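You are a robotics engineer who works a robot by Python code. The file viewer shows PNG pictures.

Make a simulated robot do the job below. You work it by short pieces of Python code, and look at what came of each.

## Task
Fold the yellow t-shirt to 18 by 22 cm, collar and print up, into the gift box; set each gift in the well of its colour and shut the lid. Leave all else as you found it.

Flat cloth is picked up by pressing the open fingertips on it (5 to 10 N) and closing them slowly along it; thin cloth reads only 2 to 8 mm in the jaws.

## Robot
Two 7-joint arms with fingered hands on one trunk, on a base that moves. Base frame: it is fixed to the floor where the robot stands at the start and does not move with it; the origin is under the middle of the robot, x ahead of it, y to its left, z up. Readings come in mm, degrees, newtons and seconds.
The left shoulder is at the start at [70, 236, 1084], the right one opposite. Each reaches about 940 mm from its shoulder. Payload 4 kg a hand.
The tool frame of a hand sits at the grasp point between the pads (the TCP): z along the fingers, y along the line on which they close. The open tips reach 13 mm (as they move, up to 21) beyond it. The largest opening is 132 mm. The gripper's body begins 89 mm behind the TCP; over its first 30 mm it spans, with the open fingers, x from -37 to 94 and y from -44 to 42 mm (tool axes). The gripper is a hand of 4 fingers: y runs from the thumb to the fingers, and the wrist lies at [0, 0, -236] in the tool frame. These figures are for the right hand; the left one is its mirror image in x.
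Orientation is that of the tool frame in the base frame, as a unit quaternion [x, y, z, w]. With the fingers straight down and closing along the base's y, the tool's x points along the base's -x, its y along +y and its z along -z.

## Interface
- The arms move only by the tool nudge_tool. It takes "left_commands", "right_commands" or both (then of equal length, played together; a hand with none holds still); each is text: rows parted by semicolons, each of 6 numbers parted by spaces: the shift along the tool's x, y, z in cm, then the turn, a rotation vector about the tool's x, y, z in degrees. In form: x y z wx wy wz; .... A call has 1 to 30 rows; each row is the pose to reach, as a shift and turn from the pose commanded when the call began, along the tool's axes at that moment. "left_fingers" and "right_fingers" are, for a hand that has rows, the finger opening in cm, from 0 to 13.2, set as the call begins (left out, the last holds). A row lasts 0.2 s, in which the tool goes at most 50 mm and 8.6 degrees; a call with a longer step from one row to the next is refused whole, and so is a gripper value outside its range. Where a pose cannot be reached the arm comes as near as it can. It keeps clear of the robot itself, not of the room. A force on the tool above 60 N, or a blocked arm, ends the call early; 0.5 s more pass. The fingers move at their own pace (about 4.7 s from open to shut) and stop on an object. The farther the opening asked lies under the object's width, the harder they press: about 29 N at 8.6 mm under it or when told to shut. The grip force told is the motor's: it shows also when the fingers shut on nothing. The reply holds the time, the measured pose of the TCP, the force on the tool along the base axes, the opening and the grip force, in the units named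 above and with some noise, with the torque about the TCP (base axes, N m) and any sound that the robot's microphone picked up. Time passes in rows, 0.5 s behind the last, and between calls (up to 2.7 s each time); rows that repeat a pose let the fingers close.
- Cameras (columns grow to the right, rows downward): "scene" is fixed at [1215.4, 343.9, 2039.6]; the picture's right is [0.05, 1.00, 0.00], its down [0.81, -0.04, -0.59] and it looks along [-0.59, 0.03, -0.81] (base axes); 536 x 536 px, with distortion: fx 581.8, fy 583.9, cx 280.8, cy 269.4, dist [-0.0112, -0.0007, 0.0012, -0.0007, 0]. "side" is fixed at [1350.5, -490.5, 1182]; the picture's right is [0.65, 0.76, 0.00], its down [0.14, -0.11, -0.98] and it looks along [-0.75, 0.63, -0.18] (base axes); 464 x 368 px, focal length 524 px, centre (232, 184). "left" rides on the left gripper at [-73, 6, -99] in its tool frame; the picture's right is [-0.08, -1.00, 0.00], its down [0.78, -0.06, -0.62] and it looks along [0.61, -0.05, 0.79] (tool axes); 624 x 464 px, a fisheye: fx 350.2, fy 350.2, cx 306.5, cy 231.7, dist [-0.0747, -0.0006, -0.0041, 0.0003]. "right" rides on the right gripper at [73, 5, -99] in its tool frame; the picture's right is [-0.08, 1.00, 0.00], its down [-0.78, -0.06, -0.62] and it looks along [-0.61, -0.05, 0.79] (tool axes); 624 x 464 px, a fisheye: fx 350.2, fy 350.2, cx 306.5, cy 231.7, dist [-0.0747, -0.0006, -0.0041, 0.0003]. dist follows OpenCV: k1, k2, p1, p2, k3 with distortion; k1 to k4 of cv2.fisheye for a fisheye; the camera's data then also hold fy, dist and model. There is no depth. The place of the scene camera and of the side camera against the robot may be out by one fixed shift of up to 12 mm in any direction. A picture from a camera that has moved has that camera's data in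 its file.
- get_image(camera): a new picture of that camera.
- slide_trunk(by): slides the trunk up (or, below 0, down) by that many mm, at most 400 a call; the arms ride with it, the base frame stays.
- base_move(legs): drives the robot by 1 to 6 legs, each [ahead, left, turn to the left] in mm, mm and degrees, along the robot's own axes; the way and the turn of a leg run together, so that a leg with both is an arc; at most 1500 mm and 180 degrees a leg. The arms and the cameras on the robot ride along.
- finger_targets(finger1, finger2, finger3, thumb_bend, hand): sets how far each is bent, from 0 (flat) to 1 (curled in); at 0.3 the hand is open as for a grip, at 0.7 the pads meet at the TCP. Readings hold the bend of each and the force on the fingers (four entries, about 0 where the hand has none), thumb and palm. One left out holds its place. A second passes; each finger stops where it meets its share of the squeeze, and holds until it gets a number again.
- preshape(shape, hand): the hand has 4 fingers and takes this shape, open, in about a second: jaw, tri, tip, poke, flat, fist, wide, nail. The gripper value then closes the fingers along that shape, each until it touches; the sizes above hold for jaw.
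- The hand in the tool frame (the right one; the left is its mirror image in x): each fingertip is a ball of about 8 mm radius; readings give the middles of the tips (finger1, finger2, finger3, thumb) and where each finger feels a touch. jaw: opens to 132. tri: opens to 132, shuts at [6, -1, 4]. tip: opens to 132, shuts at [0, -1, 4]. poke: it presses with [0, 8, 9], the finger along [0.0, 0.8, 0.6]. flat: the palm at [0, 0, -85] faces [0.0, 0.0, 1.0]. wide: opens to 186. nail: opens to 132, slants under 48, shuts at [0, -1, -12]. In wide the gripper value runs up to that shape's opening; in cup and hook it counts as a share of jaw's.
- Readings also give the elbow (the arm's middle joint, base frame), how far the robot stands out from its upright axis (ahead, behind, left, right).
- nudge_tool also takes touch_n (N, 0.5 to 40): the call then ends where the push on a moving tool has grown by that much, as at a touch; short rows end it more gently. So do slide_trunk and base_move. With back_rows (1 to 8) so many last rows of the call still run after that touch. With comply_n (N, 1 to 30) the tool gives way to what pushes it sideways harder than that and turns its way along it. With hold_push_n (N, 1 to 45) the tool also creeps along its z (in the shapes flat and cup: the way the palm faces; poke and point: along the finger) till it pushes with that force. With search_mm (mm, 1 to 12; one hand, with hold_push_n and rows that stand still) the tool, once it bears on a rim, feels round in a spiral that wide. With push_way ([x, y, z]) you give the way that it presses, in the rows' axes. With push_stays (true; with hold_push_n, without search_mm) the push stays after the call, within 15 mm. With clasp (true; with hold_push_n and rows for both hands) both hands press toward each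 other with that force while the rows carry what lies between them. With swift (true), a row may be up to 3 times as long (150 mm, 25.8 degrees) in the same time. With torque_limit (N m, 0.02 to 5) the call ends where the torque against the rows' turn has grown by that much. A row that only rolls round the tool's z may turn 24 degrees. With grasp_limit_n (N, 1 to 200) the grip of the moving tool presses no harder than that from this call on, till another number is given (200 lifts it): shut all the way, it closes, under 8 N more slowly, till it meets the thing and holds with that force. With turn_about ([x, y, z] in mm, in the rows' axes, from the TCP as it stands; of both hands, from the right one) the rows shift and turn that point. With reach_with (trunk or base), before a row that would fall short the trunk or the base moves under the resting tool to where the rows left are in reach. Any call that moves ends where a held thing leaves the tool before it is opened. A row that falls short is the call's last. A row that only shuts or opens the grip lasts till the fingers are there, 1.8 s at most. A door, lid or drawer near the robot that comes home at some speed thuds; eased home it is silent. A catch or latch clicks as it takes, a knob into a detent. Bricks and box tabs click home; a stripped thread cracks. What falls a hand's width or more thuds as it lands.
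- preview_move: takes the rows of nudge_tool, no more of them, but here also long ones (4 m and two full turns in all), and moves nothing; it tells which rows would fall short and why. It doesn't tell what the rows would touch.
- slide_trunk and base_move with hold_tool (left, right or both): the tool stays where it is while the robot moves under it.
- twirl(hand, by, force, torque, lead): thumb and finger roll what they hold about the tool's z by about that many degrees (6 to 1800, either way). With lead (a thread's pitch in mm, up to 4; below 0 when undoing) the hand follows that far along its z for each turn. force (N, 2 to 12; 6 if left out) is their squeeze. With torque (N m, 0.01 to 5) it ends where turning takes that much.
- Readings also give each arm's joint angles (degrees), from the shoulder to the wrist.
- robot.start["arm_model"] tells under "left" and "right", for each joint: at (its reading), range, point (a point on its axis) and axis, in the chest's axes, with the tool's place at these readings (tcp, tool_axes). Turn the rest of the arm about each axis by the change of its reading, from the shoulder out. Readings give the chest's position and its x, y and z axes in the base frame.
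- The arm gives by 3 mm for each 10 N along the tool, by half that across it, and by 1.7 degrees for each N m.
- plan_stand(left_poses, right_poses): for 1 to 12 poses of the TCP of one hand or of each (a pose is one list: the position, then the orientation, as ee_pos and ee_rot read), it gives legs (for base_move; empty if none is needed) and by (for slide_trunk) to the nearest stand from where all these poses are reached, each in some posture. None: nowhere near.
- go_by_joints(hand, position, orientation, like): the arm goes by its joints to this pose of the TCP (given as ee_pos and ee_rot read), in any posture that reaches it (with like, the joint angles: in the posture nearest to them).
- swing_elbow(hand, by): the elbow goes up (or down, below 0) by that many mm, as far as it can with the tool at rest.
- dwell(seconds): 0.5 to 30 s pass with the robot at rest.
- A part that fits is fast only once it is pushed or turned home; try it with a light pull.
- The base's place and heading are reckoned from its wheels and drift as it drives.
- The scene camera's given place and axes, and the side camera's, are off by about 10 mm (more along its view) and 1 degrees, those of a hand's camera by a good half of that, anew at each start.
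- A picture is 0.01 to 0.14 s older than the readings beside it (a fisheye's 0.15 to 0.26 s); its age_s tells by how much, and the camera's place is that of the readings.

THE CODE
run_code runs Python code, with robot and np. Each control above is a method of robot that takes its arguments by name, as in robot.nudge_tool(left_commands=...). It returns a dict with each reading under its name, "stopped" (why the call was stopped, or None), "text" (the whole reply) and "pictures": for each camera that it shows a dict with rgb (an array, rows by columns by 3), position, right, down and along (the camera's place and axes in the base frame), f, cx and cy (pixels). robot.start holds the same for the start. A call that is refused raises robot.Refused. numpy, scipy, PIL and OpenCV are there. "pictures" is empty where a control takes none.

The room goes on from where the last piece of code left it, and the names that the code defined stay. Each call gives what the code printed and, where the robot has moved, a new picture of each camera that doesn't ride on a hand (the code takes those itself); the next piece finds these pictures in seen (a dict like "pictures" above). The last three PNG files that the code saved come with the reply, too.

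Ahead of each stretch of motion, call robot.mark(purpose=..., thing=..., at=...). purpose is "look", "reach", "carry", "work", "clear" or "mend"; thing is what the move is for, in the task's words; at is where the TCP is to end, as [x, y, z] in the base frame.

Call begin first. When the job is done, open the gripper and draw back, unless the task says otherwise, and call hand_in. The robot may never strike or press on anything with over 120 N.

Request:
begin()

```text
The code runs in /workdir/runs/start0.
time: 0.0
left_ee_pos: [332.4, 446.5, 961.9]
left_ee_rot: [0.001, 1.0, -0.004, -0.003]
left_contact_force: [0.0, 0.0, 0.0]
left_moment: [0.0, 0.0, 0.0]
left_width: 132.0
left_grip_force: 0.1
left_shape: jaw
left_bend: [0.3, 0.3, 0.3, 0.3]
left_finger forces: [0.0, 0.0, 0.1, 0.1, 0.0, 0.0]
left_fingertips: [[-22.2, 74.0, 4.8], [0.4, 73.8, 5.0], [23.4, 73.6, 5.4], [0.2, -76.2, 4.4]]
left_joint angles: [15.0, 132.1, -6.8, 127.5, -70.9, 38.7, -144.3]
left_elbow: [40.1, 495.9, 1315.1]
right_ee_pos: [483.2, 29.9, 1024.6]
right_ee_rot: [0.0, 1.0, 0.002, -0.001]
right_contact_force: [0.0, 0.0, 0.0]
right_moment: [0.0, 0.0, 0.0]
right_width: 132.0
right_grip_force: 0.1
right_shape: jaw
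right_bend: [0.3, 0.3, 0.3, 0.3]
right_finger forces: [0.0, 0.1, 0.1, 0.0, 0.1, 0.0]
right_fingertips: [[23.0, 74.0, 4.8], [0.0, 73.2, 4.9], [-23.0, 73.7, 4.5], [-0.1, -74.8, 3.6]]
right_joint angles: [140.5, 2.3, -113.8, 88.3, -70.5, 51.0, 84.3]
right_elbow: [301.0, -221.2, 1345.0]
trunk travel left (down, up): [-563.0, 377.0]
robot x, y, heading: [-2.1, 4.4, -0.0]
stands out: [530.0, 290.0, 580.0, 300.0]
chest position: [2.5, 2.0, 1083.8]
chest axes: [[1.0, 0.0, -0.0024], [0.0, 1.0, -0.0017], [0.0024, 0.0017, 1.0]]
at 0 s; pictures: scene, side
```

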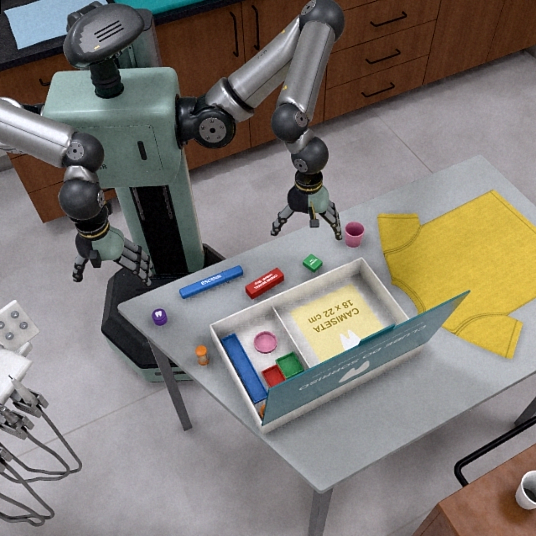

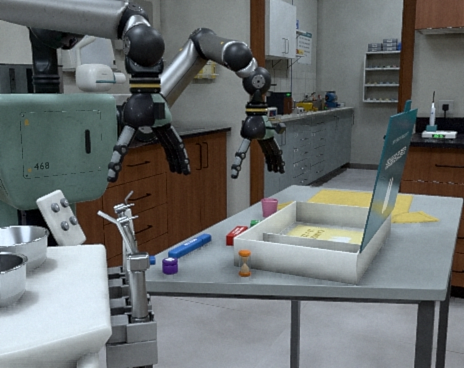

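```python
import cv2, json
from PIL import Image
print(robot.start.keys())
print(robot.start['arm_model'])
def save(name,rgb,s=1,crop=None):
    im=Image.fromarray(np.asarray(rgb).astype(np.uint8))
    if crop: im=im.crop(crop)
    if s!=1: im=im.resize((int(im.width*s),int(im.height*s)),Image.LANCZOS)
    im.save(name)
P0=robot.start['pictures']
for k,v in P0.items(): print(k,{a:b for a,b in v.items() if a!='rgb'})
L=robot.get_image(camera='left');R=robot.get_image(camera='right')
print(L.keys()); print(L['text'])
L0=L['pictures']['left'];R0=R['pictures']['right']
print({a:b for a,b in L0.items() if a!='rgb'})
save('l.png',L0['rgb'],2);save('r.png',R0['rgb'],2)
save('s.png',P0['scene']['rgb'],3,(100,140,536,500))
```

```text
dict_keys(['stopped', 'text', 'time', 'left_ee_pos', 'left_ee_rot', 'left_contact_force', 'left_moment', 'left_width', 'left_grip_force', 'left_shape', 'left_bend', 'left_finger forces', 'left_fingertips', 'left_joint angles', 'left_elbow', 'right_ee_pos', 'right_ee_rot', 'right_contact_force', 'right_moment', 'right_width', 'right_grip_force', 'right_shape', 'right_bend', 'right_finger forces', 'right_fingertips', 'right_joint angles', 'right_elbow', 'trunk travel left (down, up)', 'robot x, y, heading', 'stands out', 'chest position', 'chest axes', 'pictures', 'arm_model'])
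{'left': {'at': [15.03, 132.15, -6.81, 127.53, -70.85, 38.67, -144.29], 'range': [[-66.0, 170.0], [-23.0, 147.0], [-147.0, 147.0], [2.0, 144.0], [-84.0, 84.0], [-115.0, 115.0], [-172.0, 172.0]], 'point': [[67.4, 160.4, 0.7], [67.4, 233.6, 0.8], [49.1, 310.8, 68.5], [37.2, 493.2, 231.8], [299.6, 404.5, 179.4], [328.2, 444.0, 117.9], [328.0, 443.7, 62.9]], 'axis': [[0.0, -1.0, -0.0017], [0.9652, -0.0005, 0.2617], [0.1756, -0.7403, -0.649], [0.0781, 0.6676, -0.7404], [-0.4586, -0.6354, -0.6213], [-0.8106, 0.5856, -0.0006], [0.0022, 0.004, 1.0]], 'slides': [False, False, False, False, False, False, False], 'tcp': [327.6, 443.0, -118.4], 'tool_axes': [[-1.0, 0.0023, 0.0022], [0.0023, 1.0, -0.004], [-0.0022, -0.004, -1.0]]}, 'right': {'at': [140.54, 2.3, -113.79, 88.32, -70.48, 51.04, 84.28], 'range': [[-66.0, 170.0], [-23.0, 147.0], [-147.0, 147.0], [2.0, 144.0], [-84.0, 84.0], [-115.0, 115.0], [-172.0, 172.0]], 'point': [[67.4, -164.2, 0.2], [67.4, -237.4, 0.0], [133.4, -241.7, 80.6], [297.8, -223.1, 261.4], [416.5, 30.6, 229.0], [477.4, 24.8, 179.8], [477.6, 25.1, 124.8]], 'axis': [[0.0, -1.0, -0.0017], [0.7736, 0.0011, -0.6337], [0.6332, -0.0415, 0.7729], [-0.6976, 0.402, 0.5931], [0.6231, -0.0682, 0.7791], [0.1003, 0.9949, 0.0069], [0.0032, 0.0066, -1.0]], 'slides': [False, False, False, False, False, False, False], 'tcp': [478.1, 26.3, -56.5], 'tool_axes': [[-1.0, 0.0006, -0.0032], [0.0006, 1.0, 0.0066], [0.0032, 0.0066, -1.0]]}}
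scene {'position': array([1215.4,  343.9, 2039.6]), 'right': array([0.0533, 0.9986, 0.    ]), 'down': array([ 0.8061, -0.0431, -0.5902]), 'along': array([-0.5894,  0.0315, -0.8073]), 'f': 581.8, 'cx': 280.8, 'cy': 269.4, 'fy': 583.9, 'dist': array([-0.0112, -0.0007,  0.0012, -0.0007,  0.    ]), 'model': 'radial', 'age_s': 0.046}
right {'position': array([ 409.6,   34.9, 1123.9]), 'right': array([0.0785, 0.9969, 0.0032]), 'down': array([ 0.7858, -0.0638,  0.6152]), 'along': array([ 0.6135, -0.0458, -0.7884]), 'f': 350.2, 'cx': 306.5, 'cy': 231.7, 'fy': 350.2, 'dist': array([-0.0747, -0.0006, -0.0041,  0.0003]), 'model': 'fisheye', 'age_s': 0.236}
left {'position': array([ 406. ,  452.7, 1061. ]), 'right': array([ 0.0746, -0.9972,  0.0069]), 'down': array([-0.7806, -0.0542,  0.6226]), 'along': array([-0.6205, -0.0518, -0.7825]), 'f': 350.2, 'cx': 306.5, 'cy': 231.7, 'fy': 350.2, 'dist': array([-0.0747, -0.0006, -0.0041,  0.0003]), 'model': 'fisheye', 'age_s': 0.197}
side {'position': array([1350.5, -490.5, 1182. ]), 'right': array([0.645 , 0.7642, 0.    ]), 'down': array([ 0.1355, -0.1143, -0.9842]), 'along': array([-0.7521,  0.6348, -0.1773]), 'f': 524.0, 'cx': 232.0, 'cy': 184.0, 'age_s': 0.021}
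dict_keys(['stopped', 'text', 'taken', 'pictures'])
taken
{'position': array([ 406. ,  452.7, 1061. ]), 'right': array([ 0.0746, -0.9972,  0.0069]), 'down': array([-0.7806, -0.0542,  0.6226]), 'along': array([-0.6205, -0.0518, -0.7825]), 'f': 350.2, 'cx': 306.5, 'cy': 231.7, 'fy': 350.2, 'dist': array([-0.0747, -0.0006, -0.0041,  0.0003]), 'model': 'fisheye', 'age_s': 0.197}
at 0 s; pictures: l.png, r.png, s.png
```

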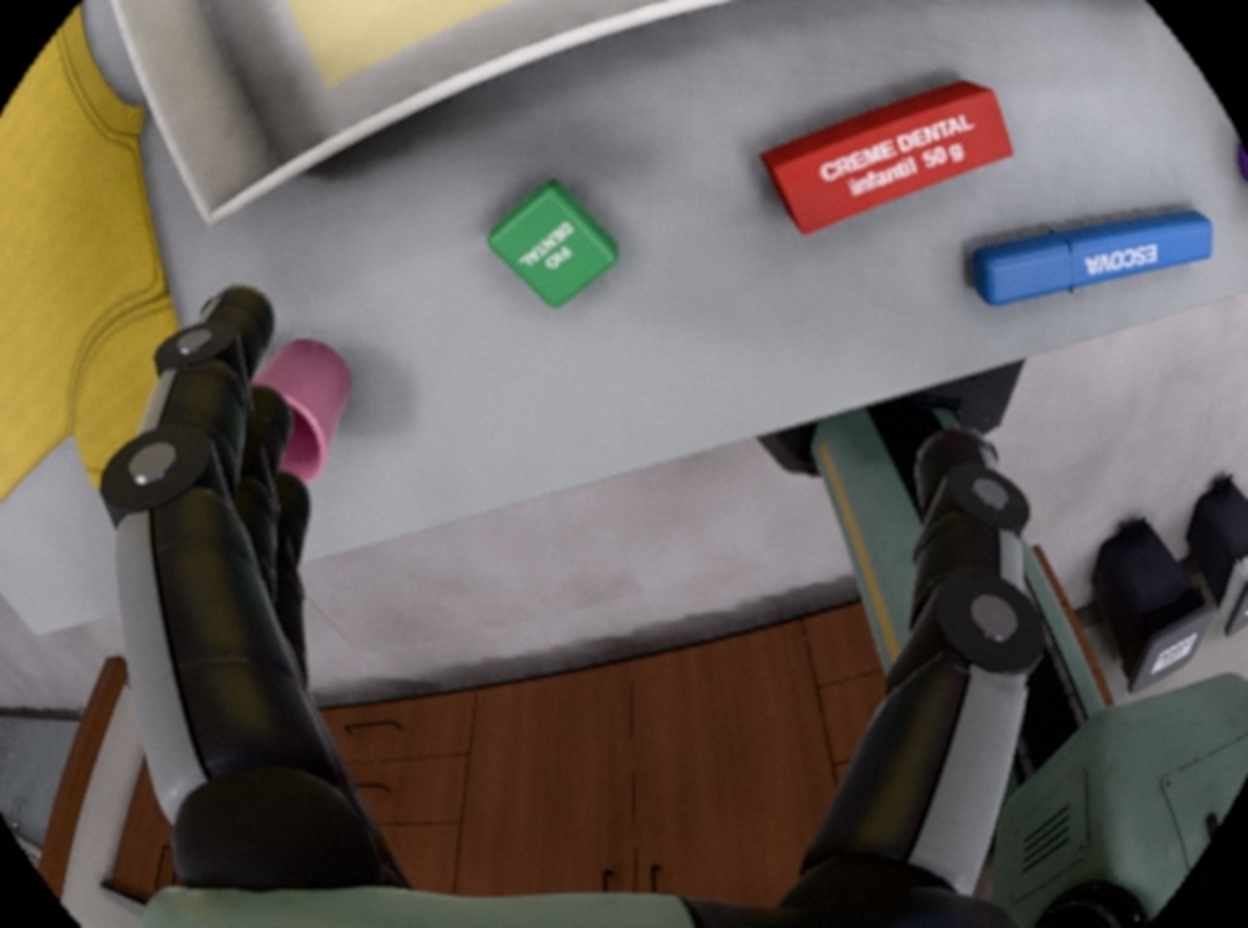

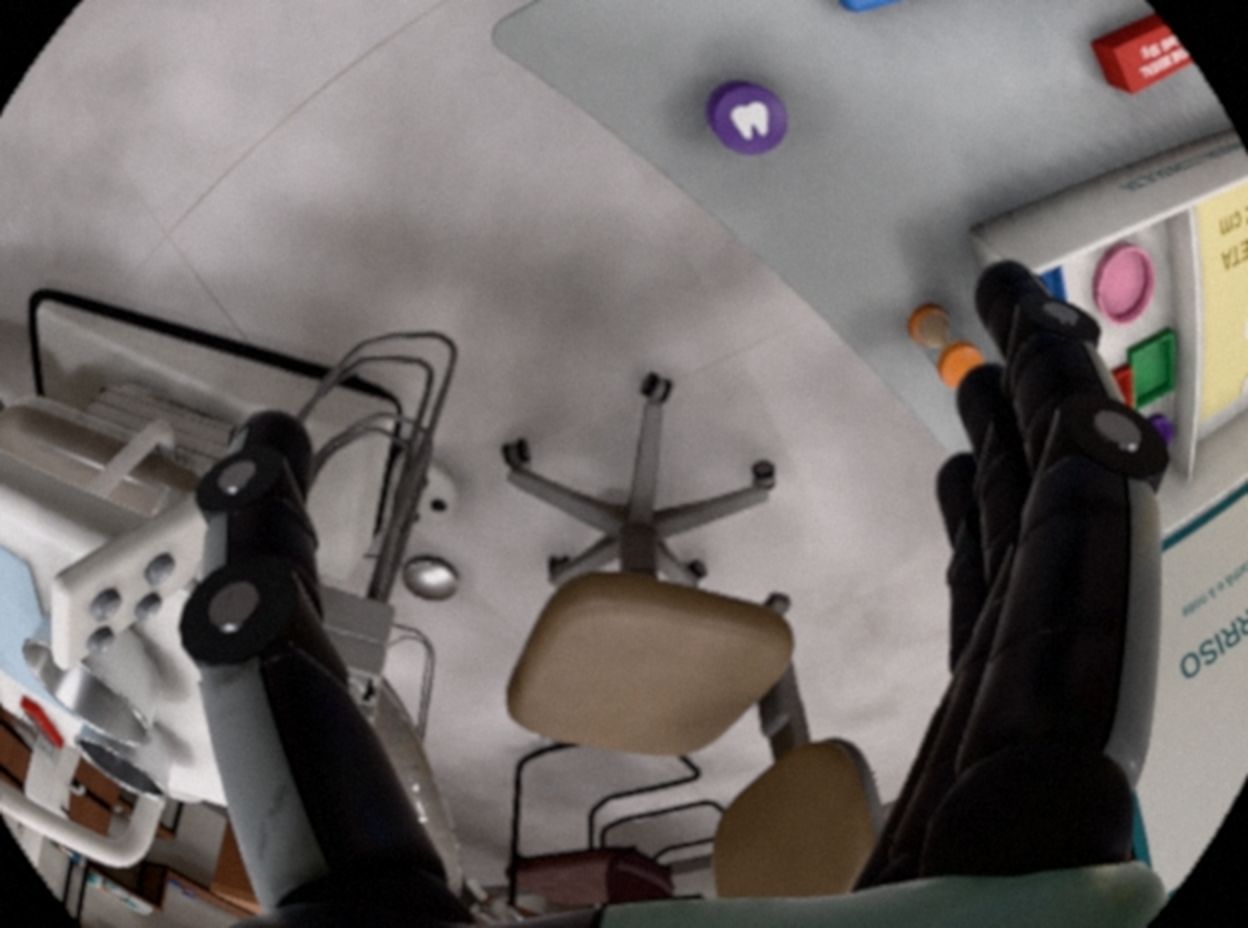

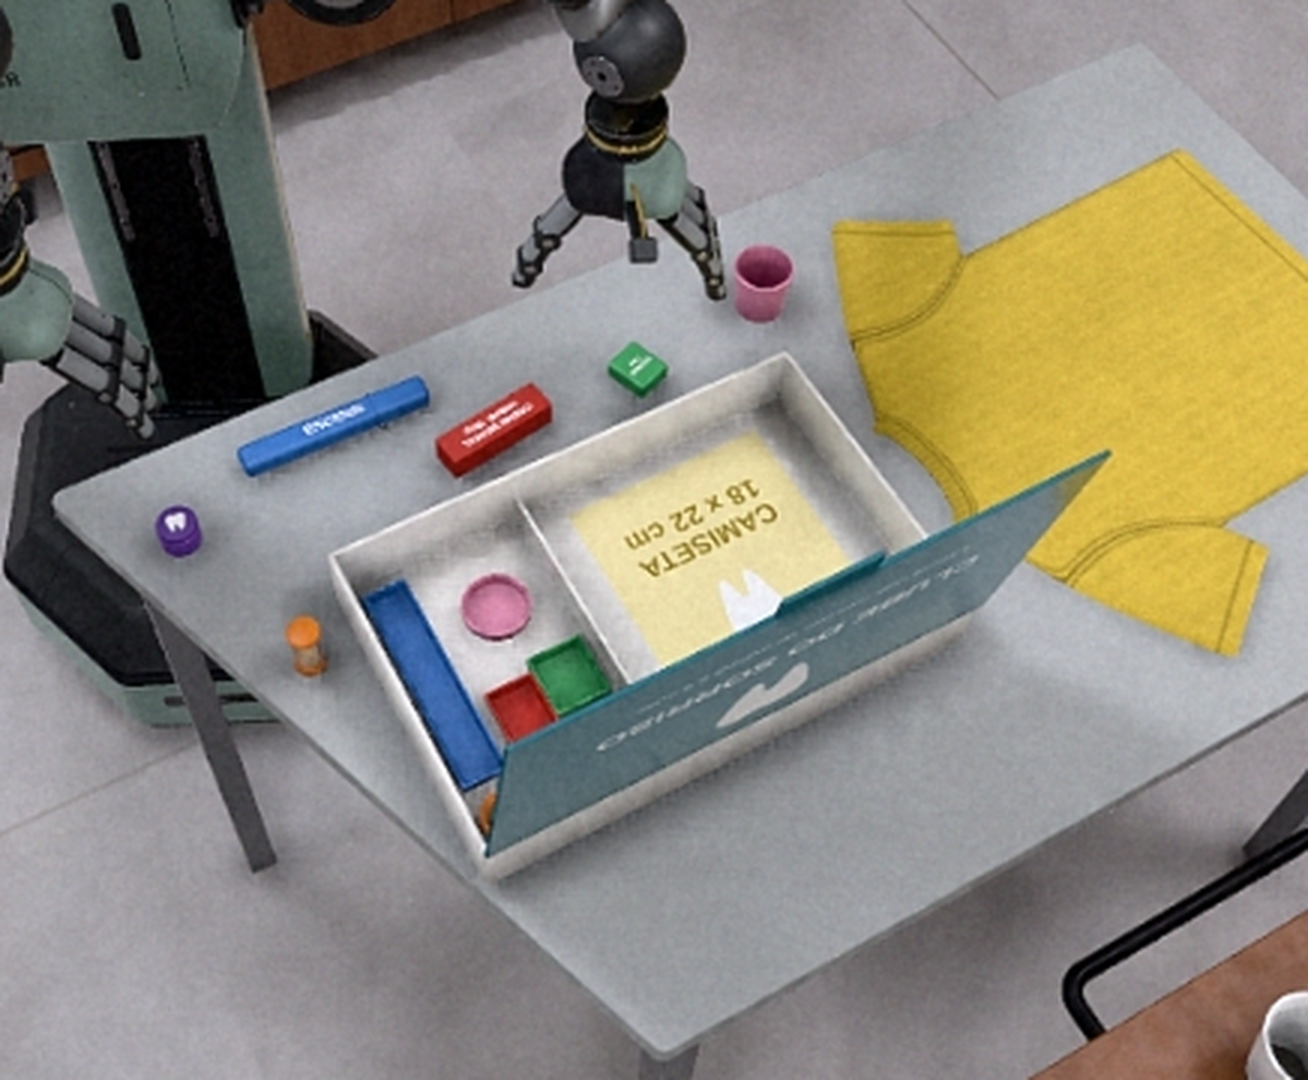

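```python
from scipy.spatial.transform import Rotation as Rot
from scipy.optimize import least_squares
def avg(cam,n=6):
    ps=[robot.get_image(camera=cam)['pictures'][cam] for i in range(n)]
    p=dict(ps[-1]); p['rgb']=np.mean([q['rgb'].astype(float) for q in ps],0).astype(np.uint8); return p
def KD(p): return np.array([[p['f'],0,p['cx']],[0,p.get('fy',p['f']),p['cy']],[0,0,1.]])
def ray(p,uv):
    uv=np.array(uv,float).reshape(-1,1,2); K=KD(p)
    if p.get('model')=='fisheye':
        x=(uv[:,0,0]-p['cx'])/p['f']; y=(uv[:,0,1]-p['cy'])/p['fy']; td=np.hypot(x,y); k=p['dist']; t=td.copy()
        for i in range(20):
            f=t*(1+k[0]*t**2+k[1]*t**4+k[2]*t**6+k[3]*t**8)-td
            t=t-f/(1+3*k[0]*t**2+5*k[1]*t**4+7*k[2]*t**6+9*k[3]*t**8)
        s=np.sin(t)/np.maximum(td,1e-9); d=np.c_[x*s,y*s,np.cos(t)]
    else:
        n=cv2.undistortPoints(uv,K,np.array(p.get('dist',np.zeros(5)),float))[:,0]; d=np.c_[n,np.ones(len(n))]
    d=d@np.array([p['right'],p['down'],p['along']]); return d/np.linalg.norm(d,axis=1,keepdims=True)
def onz(p,uv,z):
    d=ray(p,uv); o=np.array(p['position']); r=o+d*((z-o[2])/d[:,2])[:,None]; return r[0] if len(r)==1 else r
def proj(p,X):
    X=np.array(X,float).reshape(-1,3); c=(X-p['position'])@np.array([p['right'],p['down'],p['along']]).T
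    if p.get('model')=='fisheye':
        r=np.hypot(c[:,0],c[:,1]); t=np.arctan2(r,c[:,2]); k=p['dist']; td=t*(1+k[0]*t**2+k[1]*t**4+k[2]*t**6+k[3]*t**8)
        td=np.where(t>1.5,10,td)
        s=td/np.maximum(r,1e-9); return np.c_[c[:,0]*s*p['f']+p['cx'],c[:,1]*s*p['fy']+p['cy']]
    x=c[:,0]/c[:,2];y=c[:,1]/c[:,2];k=p.get('dist',np.zeros(5));r2=x*x+y*y
    a=1+k[0]*r2+k[1]*r2**2+k[4]*r2**3
    xd=x*a+2*k[2]*x*y+k[3]*(r2+2*x*x); yd=y*a+k[2]*(r2+2*y*y)+2*k[3]*x*y
    return np.c_[xd*p['f']+p['cx'],yd*p.get('fy',p['f'])+p['cy']]
def tri(obs):
    A=np.zeros((3,3));b=np.zeros(3)
    for p,uv in obs:
        d=ray(p,uv)[0];M=np.eye(3)-np.outer(d,d);A+=M;b+=M@p['position']
    X=np.linalg.solve(A,b)
    return X,[round(float(np.linalg.norm(np.cross(X-p['position'],ray(p,uv)[0]))),1) for p,uv in obs]
np.set_printoptions(precision=1,suppress=True,linewidth=150)
S0=avg('scene',10);D0=avg('side',10);L0=avg('left');R0=avg('right')
save('s.png',S0['rgb'],6,(140,240,340,440))
save('d.png',D0['rgb'],4,(130,90,464,320))
save('r.png',R0['rgb'],5,(424,40,624,300))
```

```text
at 0 s; pictures: s.png, d.png, r.png
```

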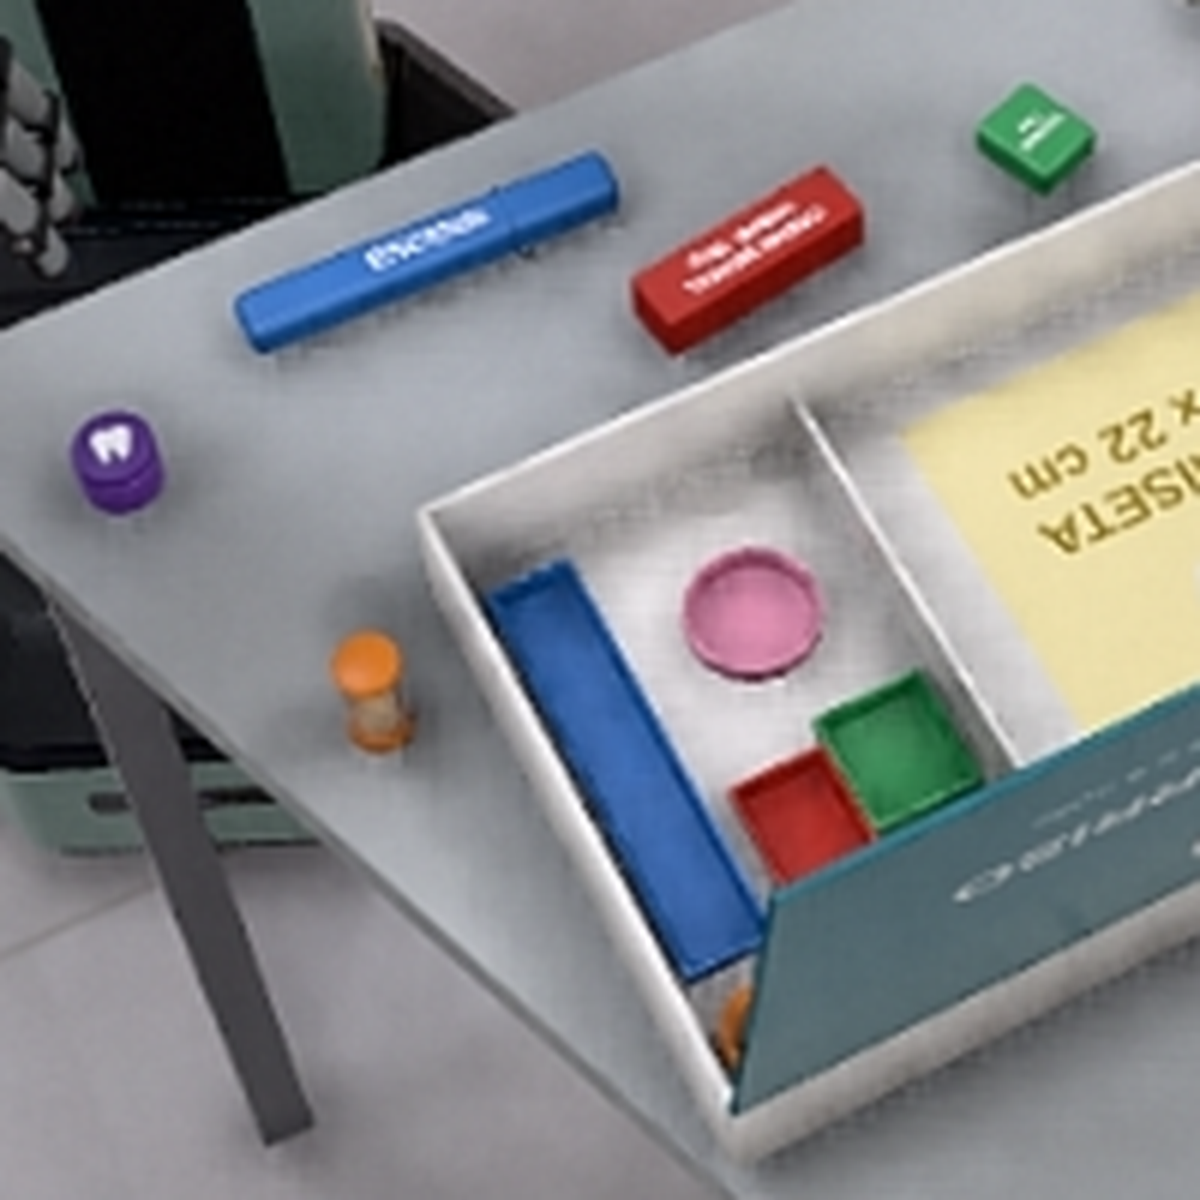

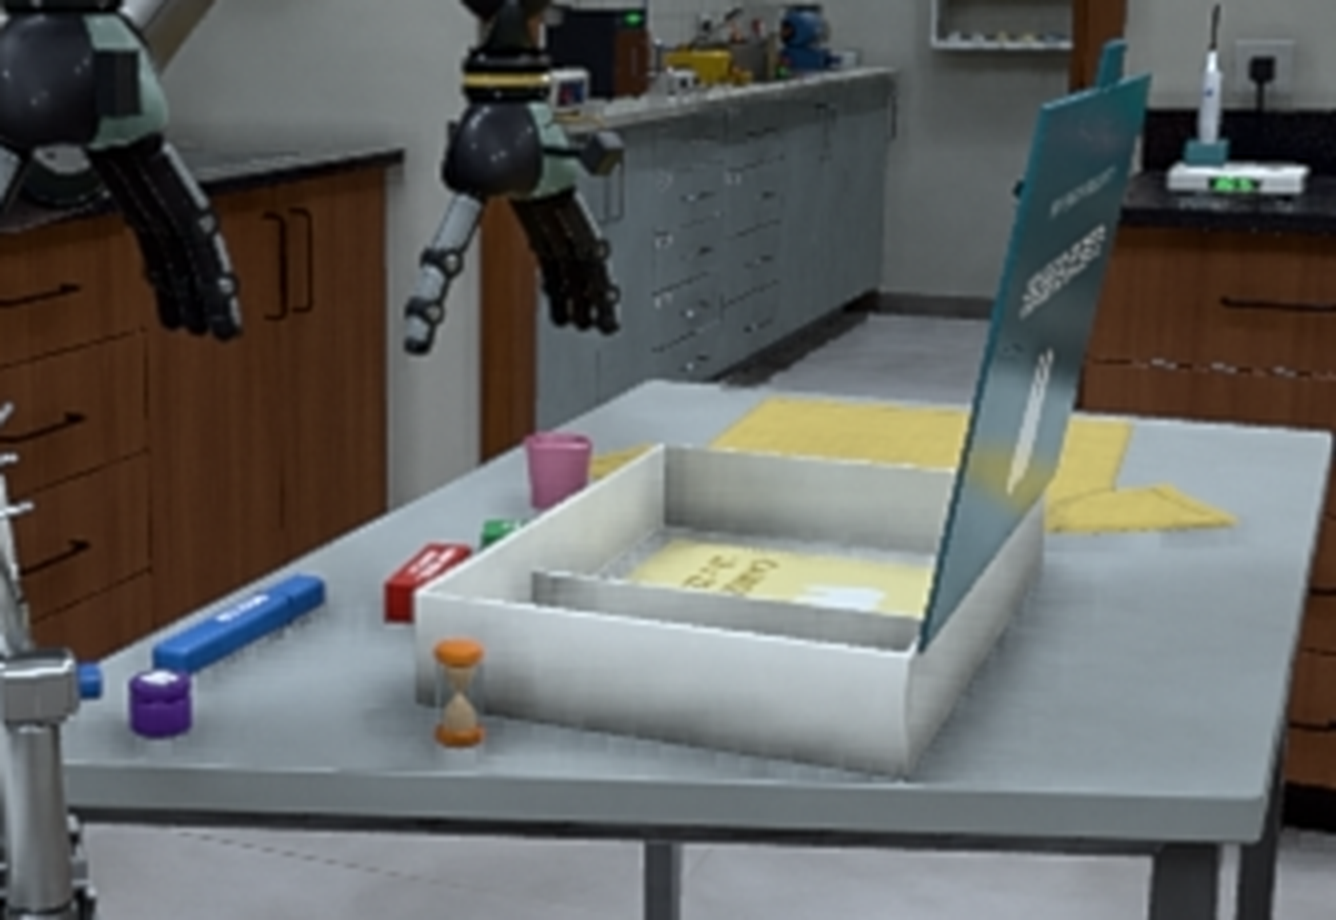

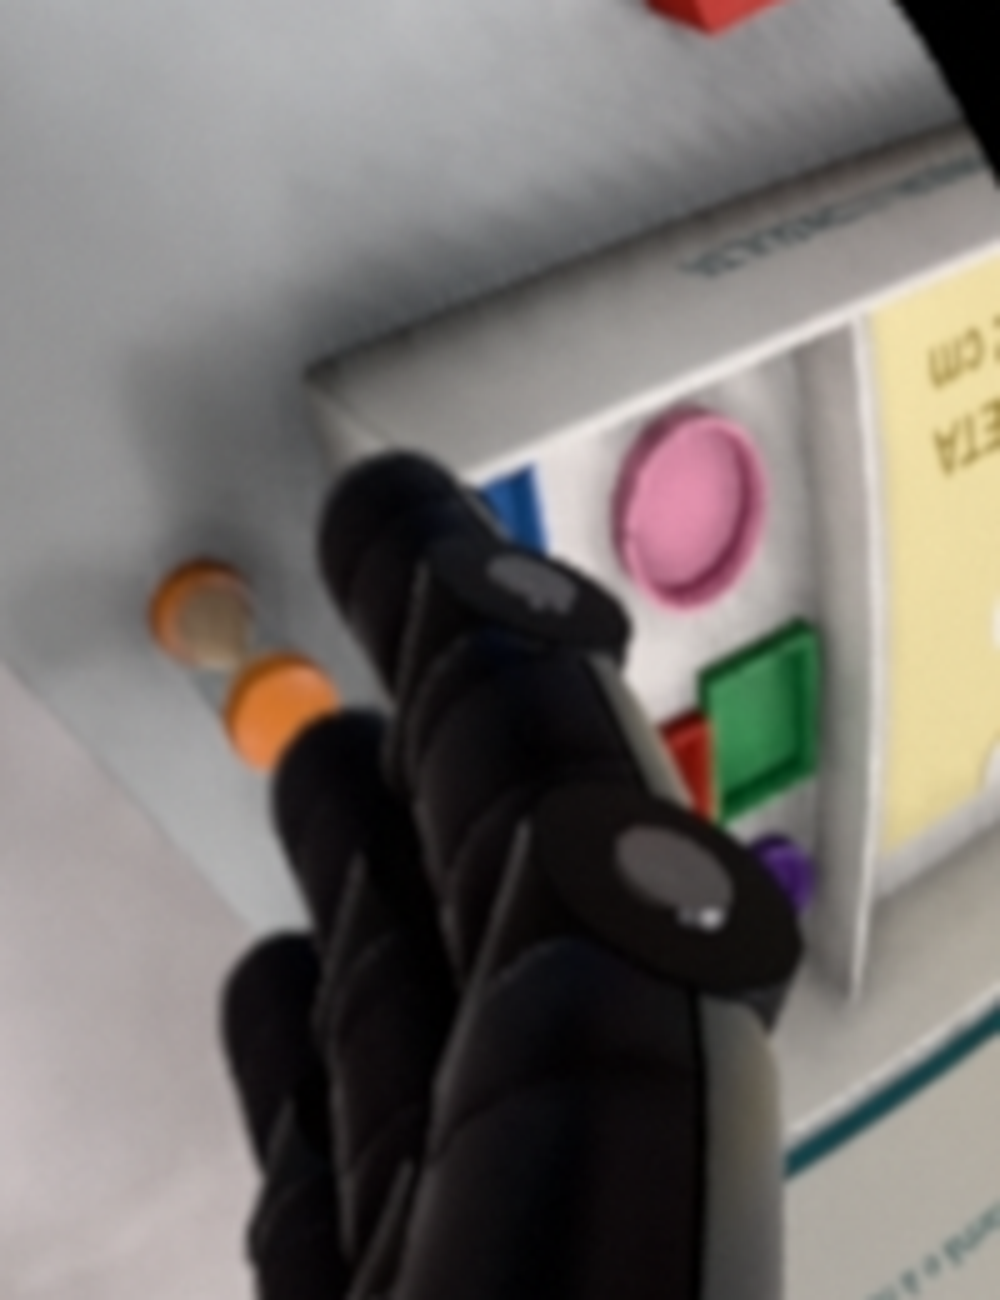

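```python
def cv_(uv,s,c): return ((uv[0]+.5)/s-.5+c[0],(uv[1]+.5)/s-.5+c[1])
s6=lambda *uv:cv_(uv,6,(140,240)); s3=lambda *uv:cv_(uv,3,(100,140)); d4=lambda *uv:cv_(uv,4,(130,90)); h2=lambda *uv:cv_(uv,2,(0,0)); r5=lambda *uv:cv_(uv,5,(424,40))
cams={'S':S0,'D':D0,'L':L0,'R':R0}
pts={
'purple':{'S':s6(113,447),'D':d4(160,678),'R':h2(751,120)},
'orange':{'S':s6(367,661),'D':d4(459,647),'R':r5(284,714)},
'green':{'S':s6(1037,127),'L':h2(553,247)},
'boxNRt':{'S':s6(427,513),'D':d4(421,594)},
'boxNRb':{'D':d4(418,703),'R':r5(304,378)},
'boxNLt':{'S':s3(784,354),'D':d4(661,446),'L':h2(211,218)},
'boxFRb':{'S':s6(742,1165),'D':d4(908,778)},
'lidR':{'S':s6(776,893),'D':d4(1043,107)},
'lidL':{'S':s3(1111,452),'D':d4(1151,75)},
'cup':{'S':s3(764,268),'D':d4(559,439)},
'hemN':{'S':s3(1180,150),'D':d4(768,398)},
'slvF1':{'S':s3(1237,657),'D':d4(1237,521)},
'slvF2':{'S':s3(1270,546),'D':d4(1170,487)},
'tabNL':{'S':s3(1138,42),'D':d4(648,381),'L':h2(38,634)},
'tabNR':{'S':s3(50,497),'R':h2(487,33)},
'tabFR':{'S':s3(664,1055),'D':d4(1262,798)},
'pinkwell':{'S':s6(753,608),'R':r5(690,508)},
'divN':{'S':s6(796,400),'D':d4(534,572)},
'gw1':{'S':s6(917,669),'R':r5(808,620)},
'gw2':{'S':s6(812,720),'R':r5(700,672)},
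'shN':{'S':s3(851,343),'L':h2(171,298)},
'pitN':{'S':s3(964,257),'L':h2(73,436)},
'ycorner':{'S':s3(751,431),'L':h2(329,89),'D':d4(673,540)},
}
for k,o in pts.items(): print(k,*tri([(cams[c],uv) for c,uv in o.items()]))
# fingertips projected
def tips(r,h):
    return np.array(r[h+'_ee_pos'])+Rot.from_quat(r[h+'_ee_rot']).apply(np.array(r[h+'_fingertips']))
for nm,p,s,c in (('s.png',S0,4,(50,170,380,320)),('d.png',D0,6,(90,120,300,210))):
    im=np.array(Image.fromarray(p['rgb']).crop(c).resize(((c[2]-c[0])*s,(c[3]-c[1])*s),Image.LANCZOS))
    for h in('left','right'):
        for uv in proj(p,tips(robot.start,h)):
            q=((uv-np.array(c[:2])+.5)*s-.5); cv2.circle(im,tuple(int(round(a)) for a in q),3,(255,0,0),-1); print(nm,h,q)
    Image.fromarray(im).save(nm)
```

```text
purple [457.7  88.8 834.1] [4.2, 3.4, 1.3]
orange [571.5 195.8 855.1] [3.5, 3.6, 1.8]
green [329.2 468.  857.7] [3.8, 3.8]
boxNRt [513.8 220.  866.7] [3.4, 3.4]
boxNRb [518.7 216.5 804.6] [1.1, 1.1]
boxNLt [342.2 589.5 867.3] [8.0, 5.0, 9.5]
boxFRb [755.5 331.4 804.4] [2.3, 2.3]
lidR [ 801.6  347.2 1134.8] [2.0, 2.0]
lidL [ 626.1  732.3 1136.2] [3.0, 3.0]
cup [235.  594.  857.3] [4.3, 4.3]
hemN [  73.1 1025.7  812.9] [6.0, 6.0]
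slvF1 [606.5 923.4 809.6] [0.7, 0.7]
slvF2 [514.8 979.9 811.9] [5.8, 5.8]
tabNL [ -86.  1028.3  799.1] [9.9, 8.0, 12.2]
tabNR [411.8 -20.7 818.2] [2.4, 2.4]
tabFR [880.9 445.2 802. ] [0.5, 0.5]
pinkwell [534.4 339.6 814.8] [5.0, 5.0]
divN [451.2 365.3 839.2] [2.4, 2.4]
gw1 [564.  403.5 813.1] [4.7, 4.7]
gw2 [582.8 361.2 811.9] [4.2, 4.2]
shN [273.5 669.8 788.5] [7.2, 7.2]
pitN [176.8 795.3 785.5] [7.5, 7.5]
ycorner [377.9 563.4 810.7] [6.0, 8.1, 6.3]
s.png left [1143.3  294.6]
s.png left [1139.   265.4]
s.png left [1134.6  236.3]
s.png left [890.1 273.6]
s.png right [408.  405.3]
s.png right [403.2 440.3]
s.png right [400.6 475.4]
s.png right [124.4 452. ]
d.png left [1140.8  324.1]
d.png left [1105.5  318.3]
d.png left [1070.4  313. ]
d.png left [856.5 349.2]
d.png right [503.8 300.9]
d.png right [540.1 309.5]
d.png right [581.  316.4]
d.png right [140.7 354.9]
at 0 s; pictures: s.png, d.png
```

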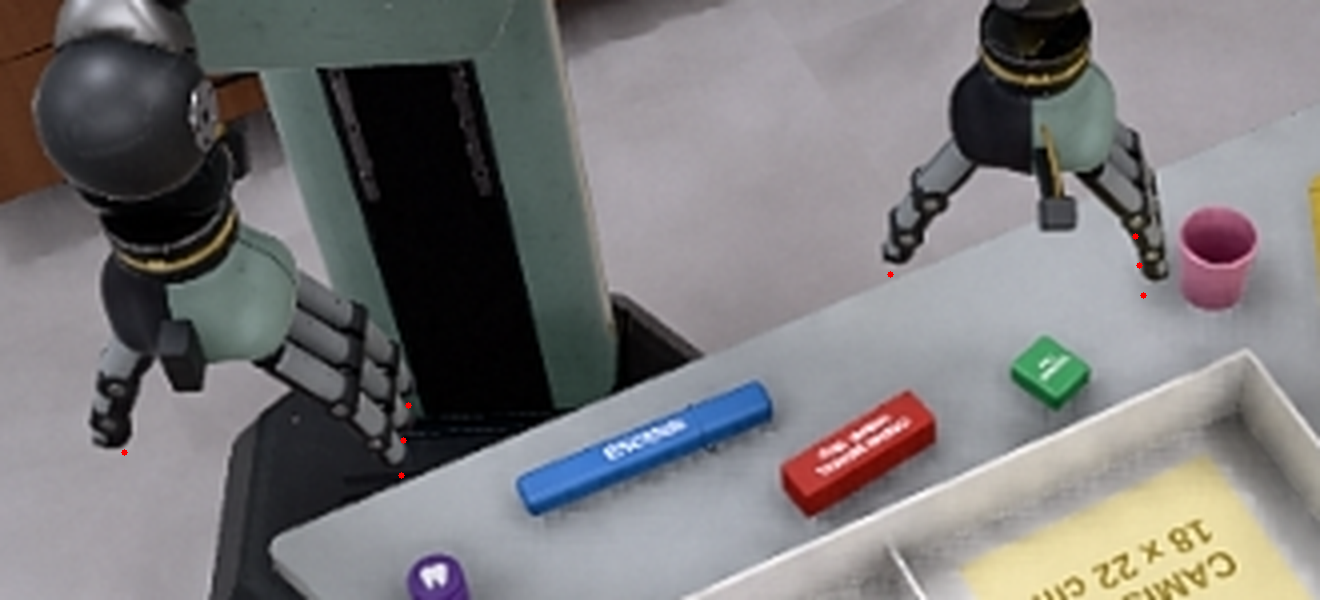

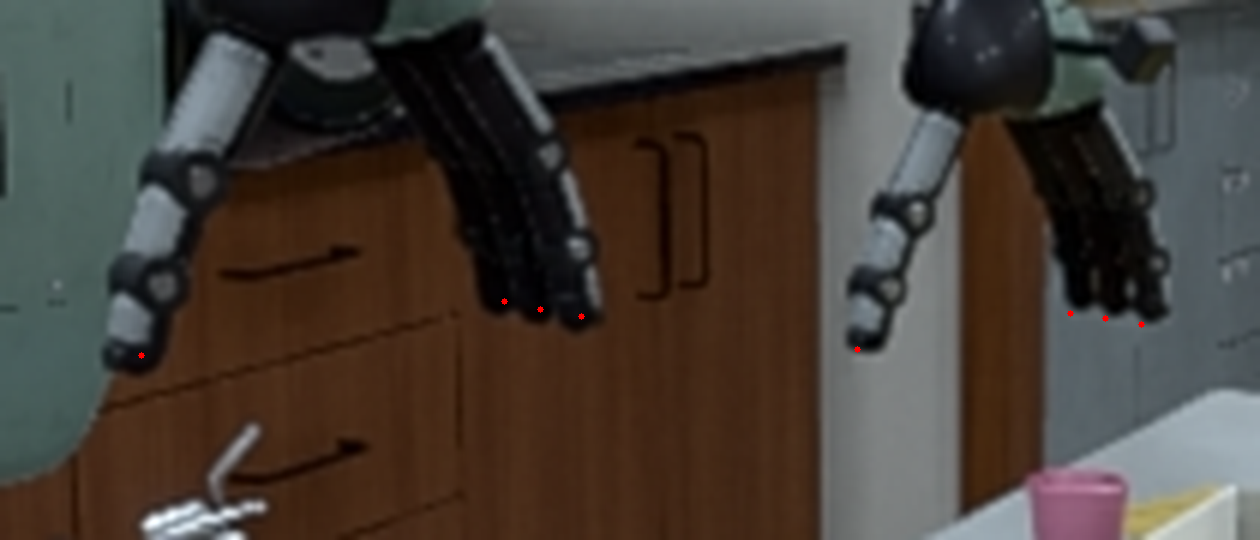

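```python
s4=lambda *uv:cv_(uv,4,(50,170)); d6=lambda *uv:cv_(uv,6,(90,120))
TL=tips(robot.start,'left');TR=tips(robot.start,'right')
known=[('S',TL[0],s4(1155,268)),('S',TL[3],s4(896,251)),('S',TR[2],s4(393,452)),('S',TR[3],s4(112,433)),
('D',TR[3],d6(131,354)),('D',TR[0],d6(497,300)),('D',TR[1],d6(533,308)),('D',TR[2],d6(578,314)),
('D',TL[3],d6(865,337)),('D',TL[2],d6(1081,297)),('D',TL[1],d6(1116,302)),('D',TL[0],d6(1152,308))]
for c,T in(('L',TL),('R',TR)): print(c,proj(cams[c],T)*2+.5)
def corr(p,x):
    q=dict(p); A=np.array([p['right'],p['down'],p['along']]); 
    U,_,Vt=np.linalg.svd(A); A=U@Vt
    q['position']=np.array(p['position'])+x[:3]@A
    B=Rot.from_rotvec(np.radians(x[3:6])).as_matrix().T@A
    q['right'],q['down'],q['along']=B; return q
ontable=['boxNRb','boxFRb','hemN','slvF1','slvF2','tabNL','tabFR','shN','pitN','ycorner']
offs={'hemN':2,'slvF1':2,'slvF2':2,'shN':2,'pitN':2,'ycorner':3}
names=list(pts); cn=list(cams)
def res(x):
    C={c:corr(cams[c],x[6*i:6*i+6]) for i,c in enumerate(cn)}; zt=x[24]; X=x[25:].reshape(-1,3); r=[]
    for i,c in enumerate(cn):
        sp,sr=(8,.7) if c in 'SD' else (4,.5)
        r+=list(x[6*i:6*i+3]/sp)+list(x[6*i+3:6*i+6]/sr)
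    for k,Y in zip(names,X):
        for c,uv in pts[k].items(): r+=list((proj(C[c],Y)[0]-uv)/(0.6 if not k.startswith('tab') else 2))
        if k in ontable: r.append((Y[2]-zt-offs.get(k,0))/1.)
    for c,Y,uv in known: r+=list((proj(C[c],Y)[0]-uv)/1.5)
    return np.array(r)
x0=np.r_[np.zeros(24),805,np.array([tri([(cams[c],uv) for c,uv in pts[k].items()])[0] for k in names]).ravel()]
sol=least_squares(res,x0,loss='soft_l1'); x=sol.x
print(sol.cost,x[24]); np.set_printoptions(precision=2); print(x[:24].reshape(4,6)); np.set_printoptions(precision=1)
CX={n:x[6*i:6*i+6] for i,n in enumerate(['scene','side','left','right'])}
C={c:corr(cams[c],x[6*i:6*i+6]) for i,c in enumerate(cn)}
W={k:Y for k,Y in zip(names,x[25:].reshape(-1,3))}
for k in names: print(k,W[k],[np.round(proj(C[c],W[k])[0]-uv,1) for c,uv in pts[k].items()])
for c,Y,uv in known: print(c,proj(C[c],Y)[0]-uv)
```

```text
L [[225.7 309.1]
 [247.9 408.4]
 [272.5 494. ]
 [974.6 455.1]]
R [[1004.3  310.3]
 [ 979.3  411.9]
 [ 958.6  499.5]
 [ 258.5  461.6]]
16.004636158026635 802.4554109639743
[[ 2.57  9.31 25.4  -0.11 -0.23  0.19]
 [ 7.31 -3.7   6.34 -0.35 -0.4   0.25]
 [-0.58 -1.32 -5.87  0.17 -0.37 -0.15]
 [-1.86  1.75 -1.13 -0.06  0.15 -0.2 ]]
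purple [460.8  88.6 830. ] [array([ 0.1, -0.3]), array([0. , 0.1]), array([-0. ,  0.1])]
orange [574.8 195.5 852.2] [array([ 0.3, -0.1]), array([-0.3,  0.1]), array([-0. ,  0.1])]
green [319.2 469.2 822.7] [array([-0.1, -0. ]), array([-0., -0.])]
boxNRt [519.4 217.6 863.9] [array([0., 0.]), array([-0., -0.])]
boxNRb [519.3 215.9 802.8] [array([0.3, 0.1]), array([-0.1, -0.1])]
boxNLt [348.2 586.1 863.7] [array([-0.1,  0.3]), array([ 0.4, -0.1]), array([0.1, 0.1])]
boxFRb [757.7 327.6 802.5] [array([0.1, 0.2]), array([-0.2, -0. ])]
lidR [ 803.9  344.6 1129.8] [array([0. , 0.1]), array([-0.1, -0. ])]
lidL [ 631.   721.1 1127.8] [array([0. , 0.1]), array([-0.1, -0. ])]
cup [244.4 584.2 851.6] [array([-0., -0.]), array([0., 0.])]
hemN [  83.5 1008.4  804.4] [array([0.1, 0.2]), array([-0.3, -0.1])]
slvF1 [611.6 908.2 804.5] [array([-0.2, -0.6]), array([1.2, 0.2])]
slvF2 [518.4 963.5 804.6] [array([0.3, 0.5]), array([-1.3, -0. ])]
tabNL [ -62.5 1007.5  802.5] [array([0.6, 1.3]), array([ 1.2, -0.7]), array([1.4, 0.8])]
tabNR [412.6 -23.4 802.1] [array([ 0.1, -0. ]), array([-0.,  0.])]
tabFR [882.  438.5 802.4] [array([-0.5, -0.3]), array([ 0.6, -0.6])]
pinkwell [538.7 339.1 811.1] [array([-0.3,  0.3]), array([ 0.2, -0.1])]
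divN [457.8 360.  835.9] [array([-0.2, -0.4]), array([0.4, 0.2])]
gw1 [567.8 402.2 810.8] [array([ 0.1, -0.1]), array([-0.1,  0. ])]
gw2 [586.8 360.4 809.3] [array([-0.,  0.]), array([ 0., -0.])]
shN [291.2 658.3 804.1] [array([-0.4, -0.8]), array([-0.2, -0.2])]
pitN [202.8 776.3 804.3] [array([-0.1,  0. ]), array([-0.1,  0. ])]
ycorner [381.9 561.4 805.5] [array([ 0.5, -0.2]), array([ 0.1, -0.1]), array([-0.2,  0. ])]
S [-0.8  0.9]
S [-0.6  0. ]
S [0.4 1.1]
S [0.3 0.1]
D [ 0.7 -0.6]
D [ 0.8 -1.1]
D [ 0.9 -1. ]
D [ 0.2 -0.8]
D [-0.6  0.2]
D [-0.6  0.5]
D [-0.6  0.6]
D [-0.7  0.5]
at 0 s; pictures: none, as the robot has not moved
```

```python
ZT=802.5
TH=np.radians(25.0); U=np.array([np.cos(TH),np.sin(TH),0]); V=np.array([-np.sin(TH),np.cos(TH),0]); Z=np.array([0,0,1.])
def t2b(u,v,z=0): return u*U+v*V+z*Z
def b2t(X): X=np.array(X); return np.stack([X@U,X@V,X@Z],-1)
def ortho(p,z,ur,vr,s=1,grid=50,name=None,marks=()):
    # as seen by the robot: u up, v to the left
    us=np.arange(ur[1],ur[0],-1/s); vs=np.arange(vr[1],vr[0],-1/s)
    vv,uu=np.meshgrid(vs,us); X=uu[...,None]*U+vv[...,None]*V+z*Z
    m=proj(p,X.reshape(-1,3)).reshape(len(us),len(vs),2).astype(np.float32)
    im=cv2.remap(p['rgb'],m[...,0],m[...,1],cv2.INTER_CUBIC)
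    if grid:
        o=im.copy()
        for u in range(int(np.ceil(ur[0]/grid))*grid,int(ur[1]),grid):
            y=int(round((ur[1]-u)*s)); cv2.line(o,(0,y),(o.shape[1],y),(0,0,0),1)
        for v in range(int(np.ceil(vr[0]/grid))*grid,int(vr[1]),grid):
            xx=int(round((vr[1]-v)*s)); cv2.line(o,(xx,0),(xx,o.shape[0]),(0,0,0),1)
        im=cv2.addWeighted(im,.75,o,.25,0)
        for u in range(int(np.ceil(ur[0]/grid))*grid,int(ur[1]),grid): cv2.putText(im,str(u),(2,int((ur[1]-u)*s)-2),0,.45,(255,0,0),1)
        for v in range(int(np.ceil(vr[0]/grid))*grid,int(vr[1]),grid): cv2.putText(im,str(v),(int((vr[1]-v)*s)+2,12),0,.45,(255,0,0),1)
    for (u,v) in marks: cv2.drawMarker(im,(int(round((vr[1]-v)*s)),int(round((ur[1]-u)*s))),(255,0,255),0,10,1)
    if name: Image.fromarray(im).save(name)
    return im
for k in names: print(k,b2t(W[k]))
ortho(C['S'],ZT+2,(300,1080),(-250,1100),1,name='s.png')
ortho(C['S'],ZT+2,(350,1000),(380,1000),2,name='d.png')
for uv in [(1332,434),(1132,423)]: print(b2t(onz(C['D'],d4(*uv),ZT+1)))
```

```text
purple [ 455.  -114.4  830. ]
orange [603.6 -65.7 852.2]
green [487.6 290.4 822.7]
boxNRt [562.7 -22.3 863.9]
boxNRb [561.9 -23.8 802.8]
boxNLt [563.2 384.  863.7]
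boxFRb [825.1 -23.3 802.5]
lidR [ 874.2  -27.4 1129.8]
lidL [ 876.6  386.9 1127.8]
cup [468.4 426.2 851.6]
hemN [501.8 878.6 804.4]
slvF1 [938.1 564.6 804.5]
slvF2 [877.1 654.1 804.6]
tabNL [369.2 939.5 802.5]
tabNR [ 364.  -195.5  802.1]
tabFR [984.7  24.7 802.4]
pinkwell [631.6  79.7 811.1]
divN [567.  132.8 835.9]
gw1 [684.5 124.6 810.8]
gw2 [684.1  78.7 809.3]
shN [542.1 473.6 804.1]
pitN [511.9 617.8 804.3]
ycorner [583.4 347.4 805.5]
[986.3 918.2 803.5]
[825.4 897.9 803.5]
at 0 s; pictures: s.png, d.png
```

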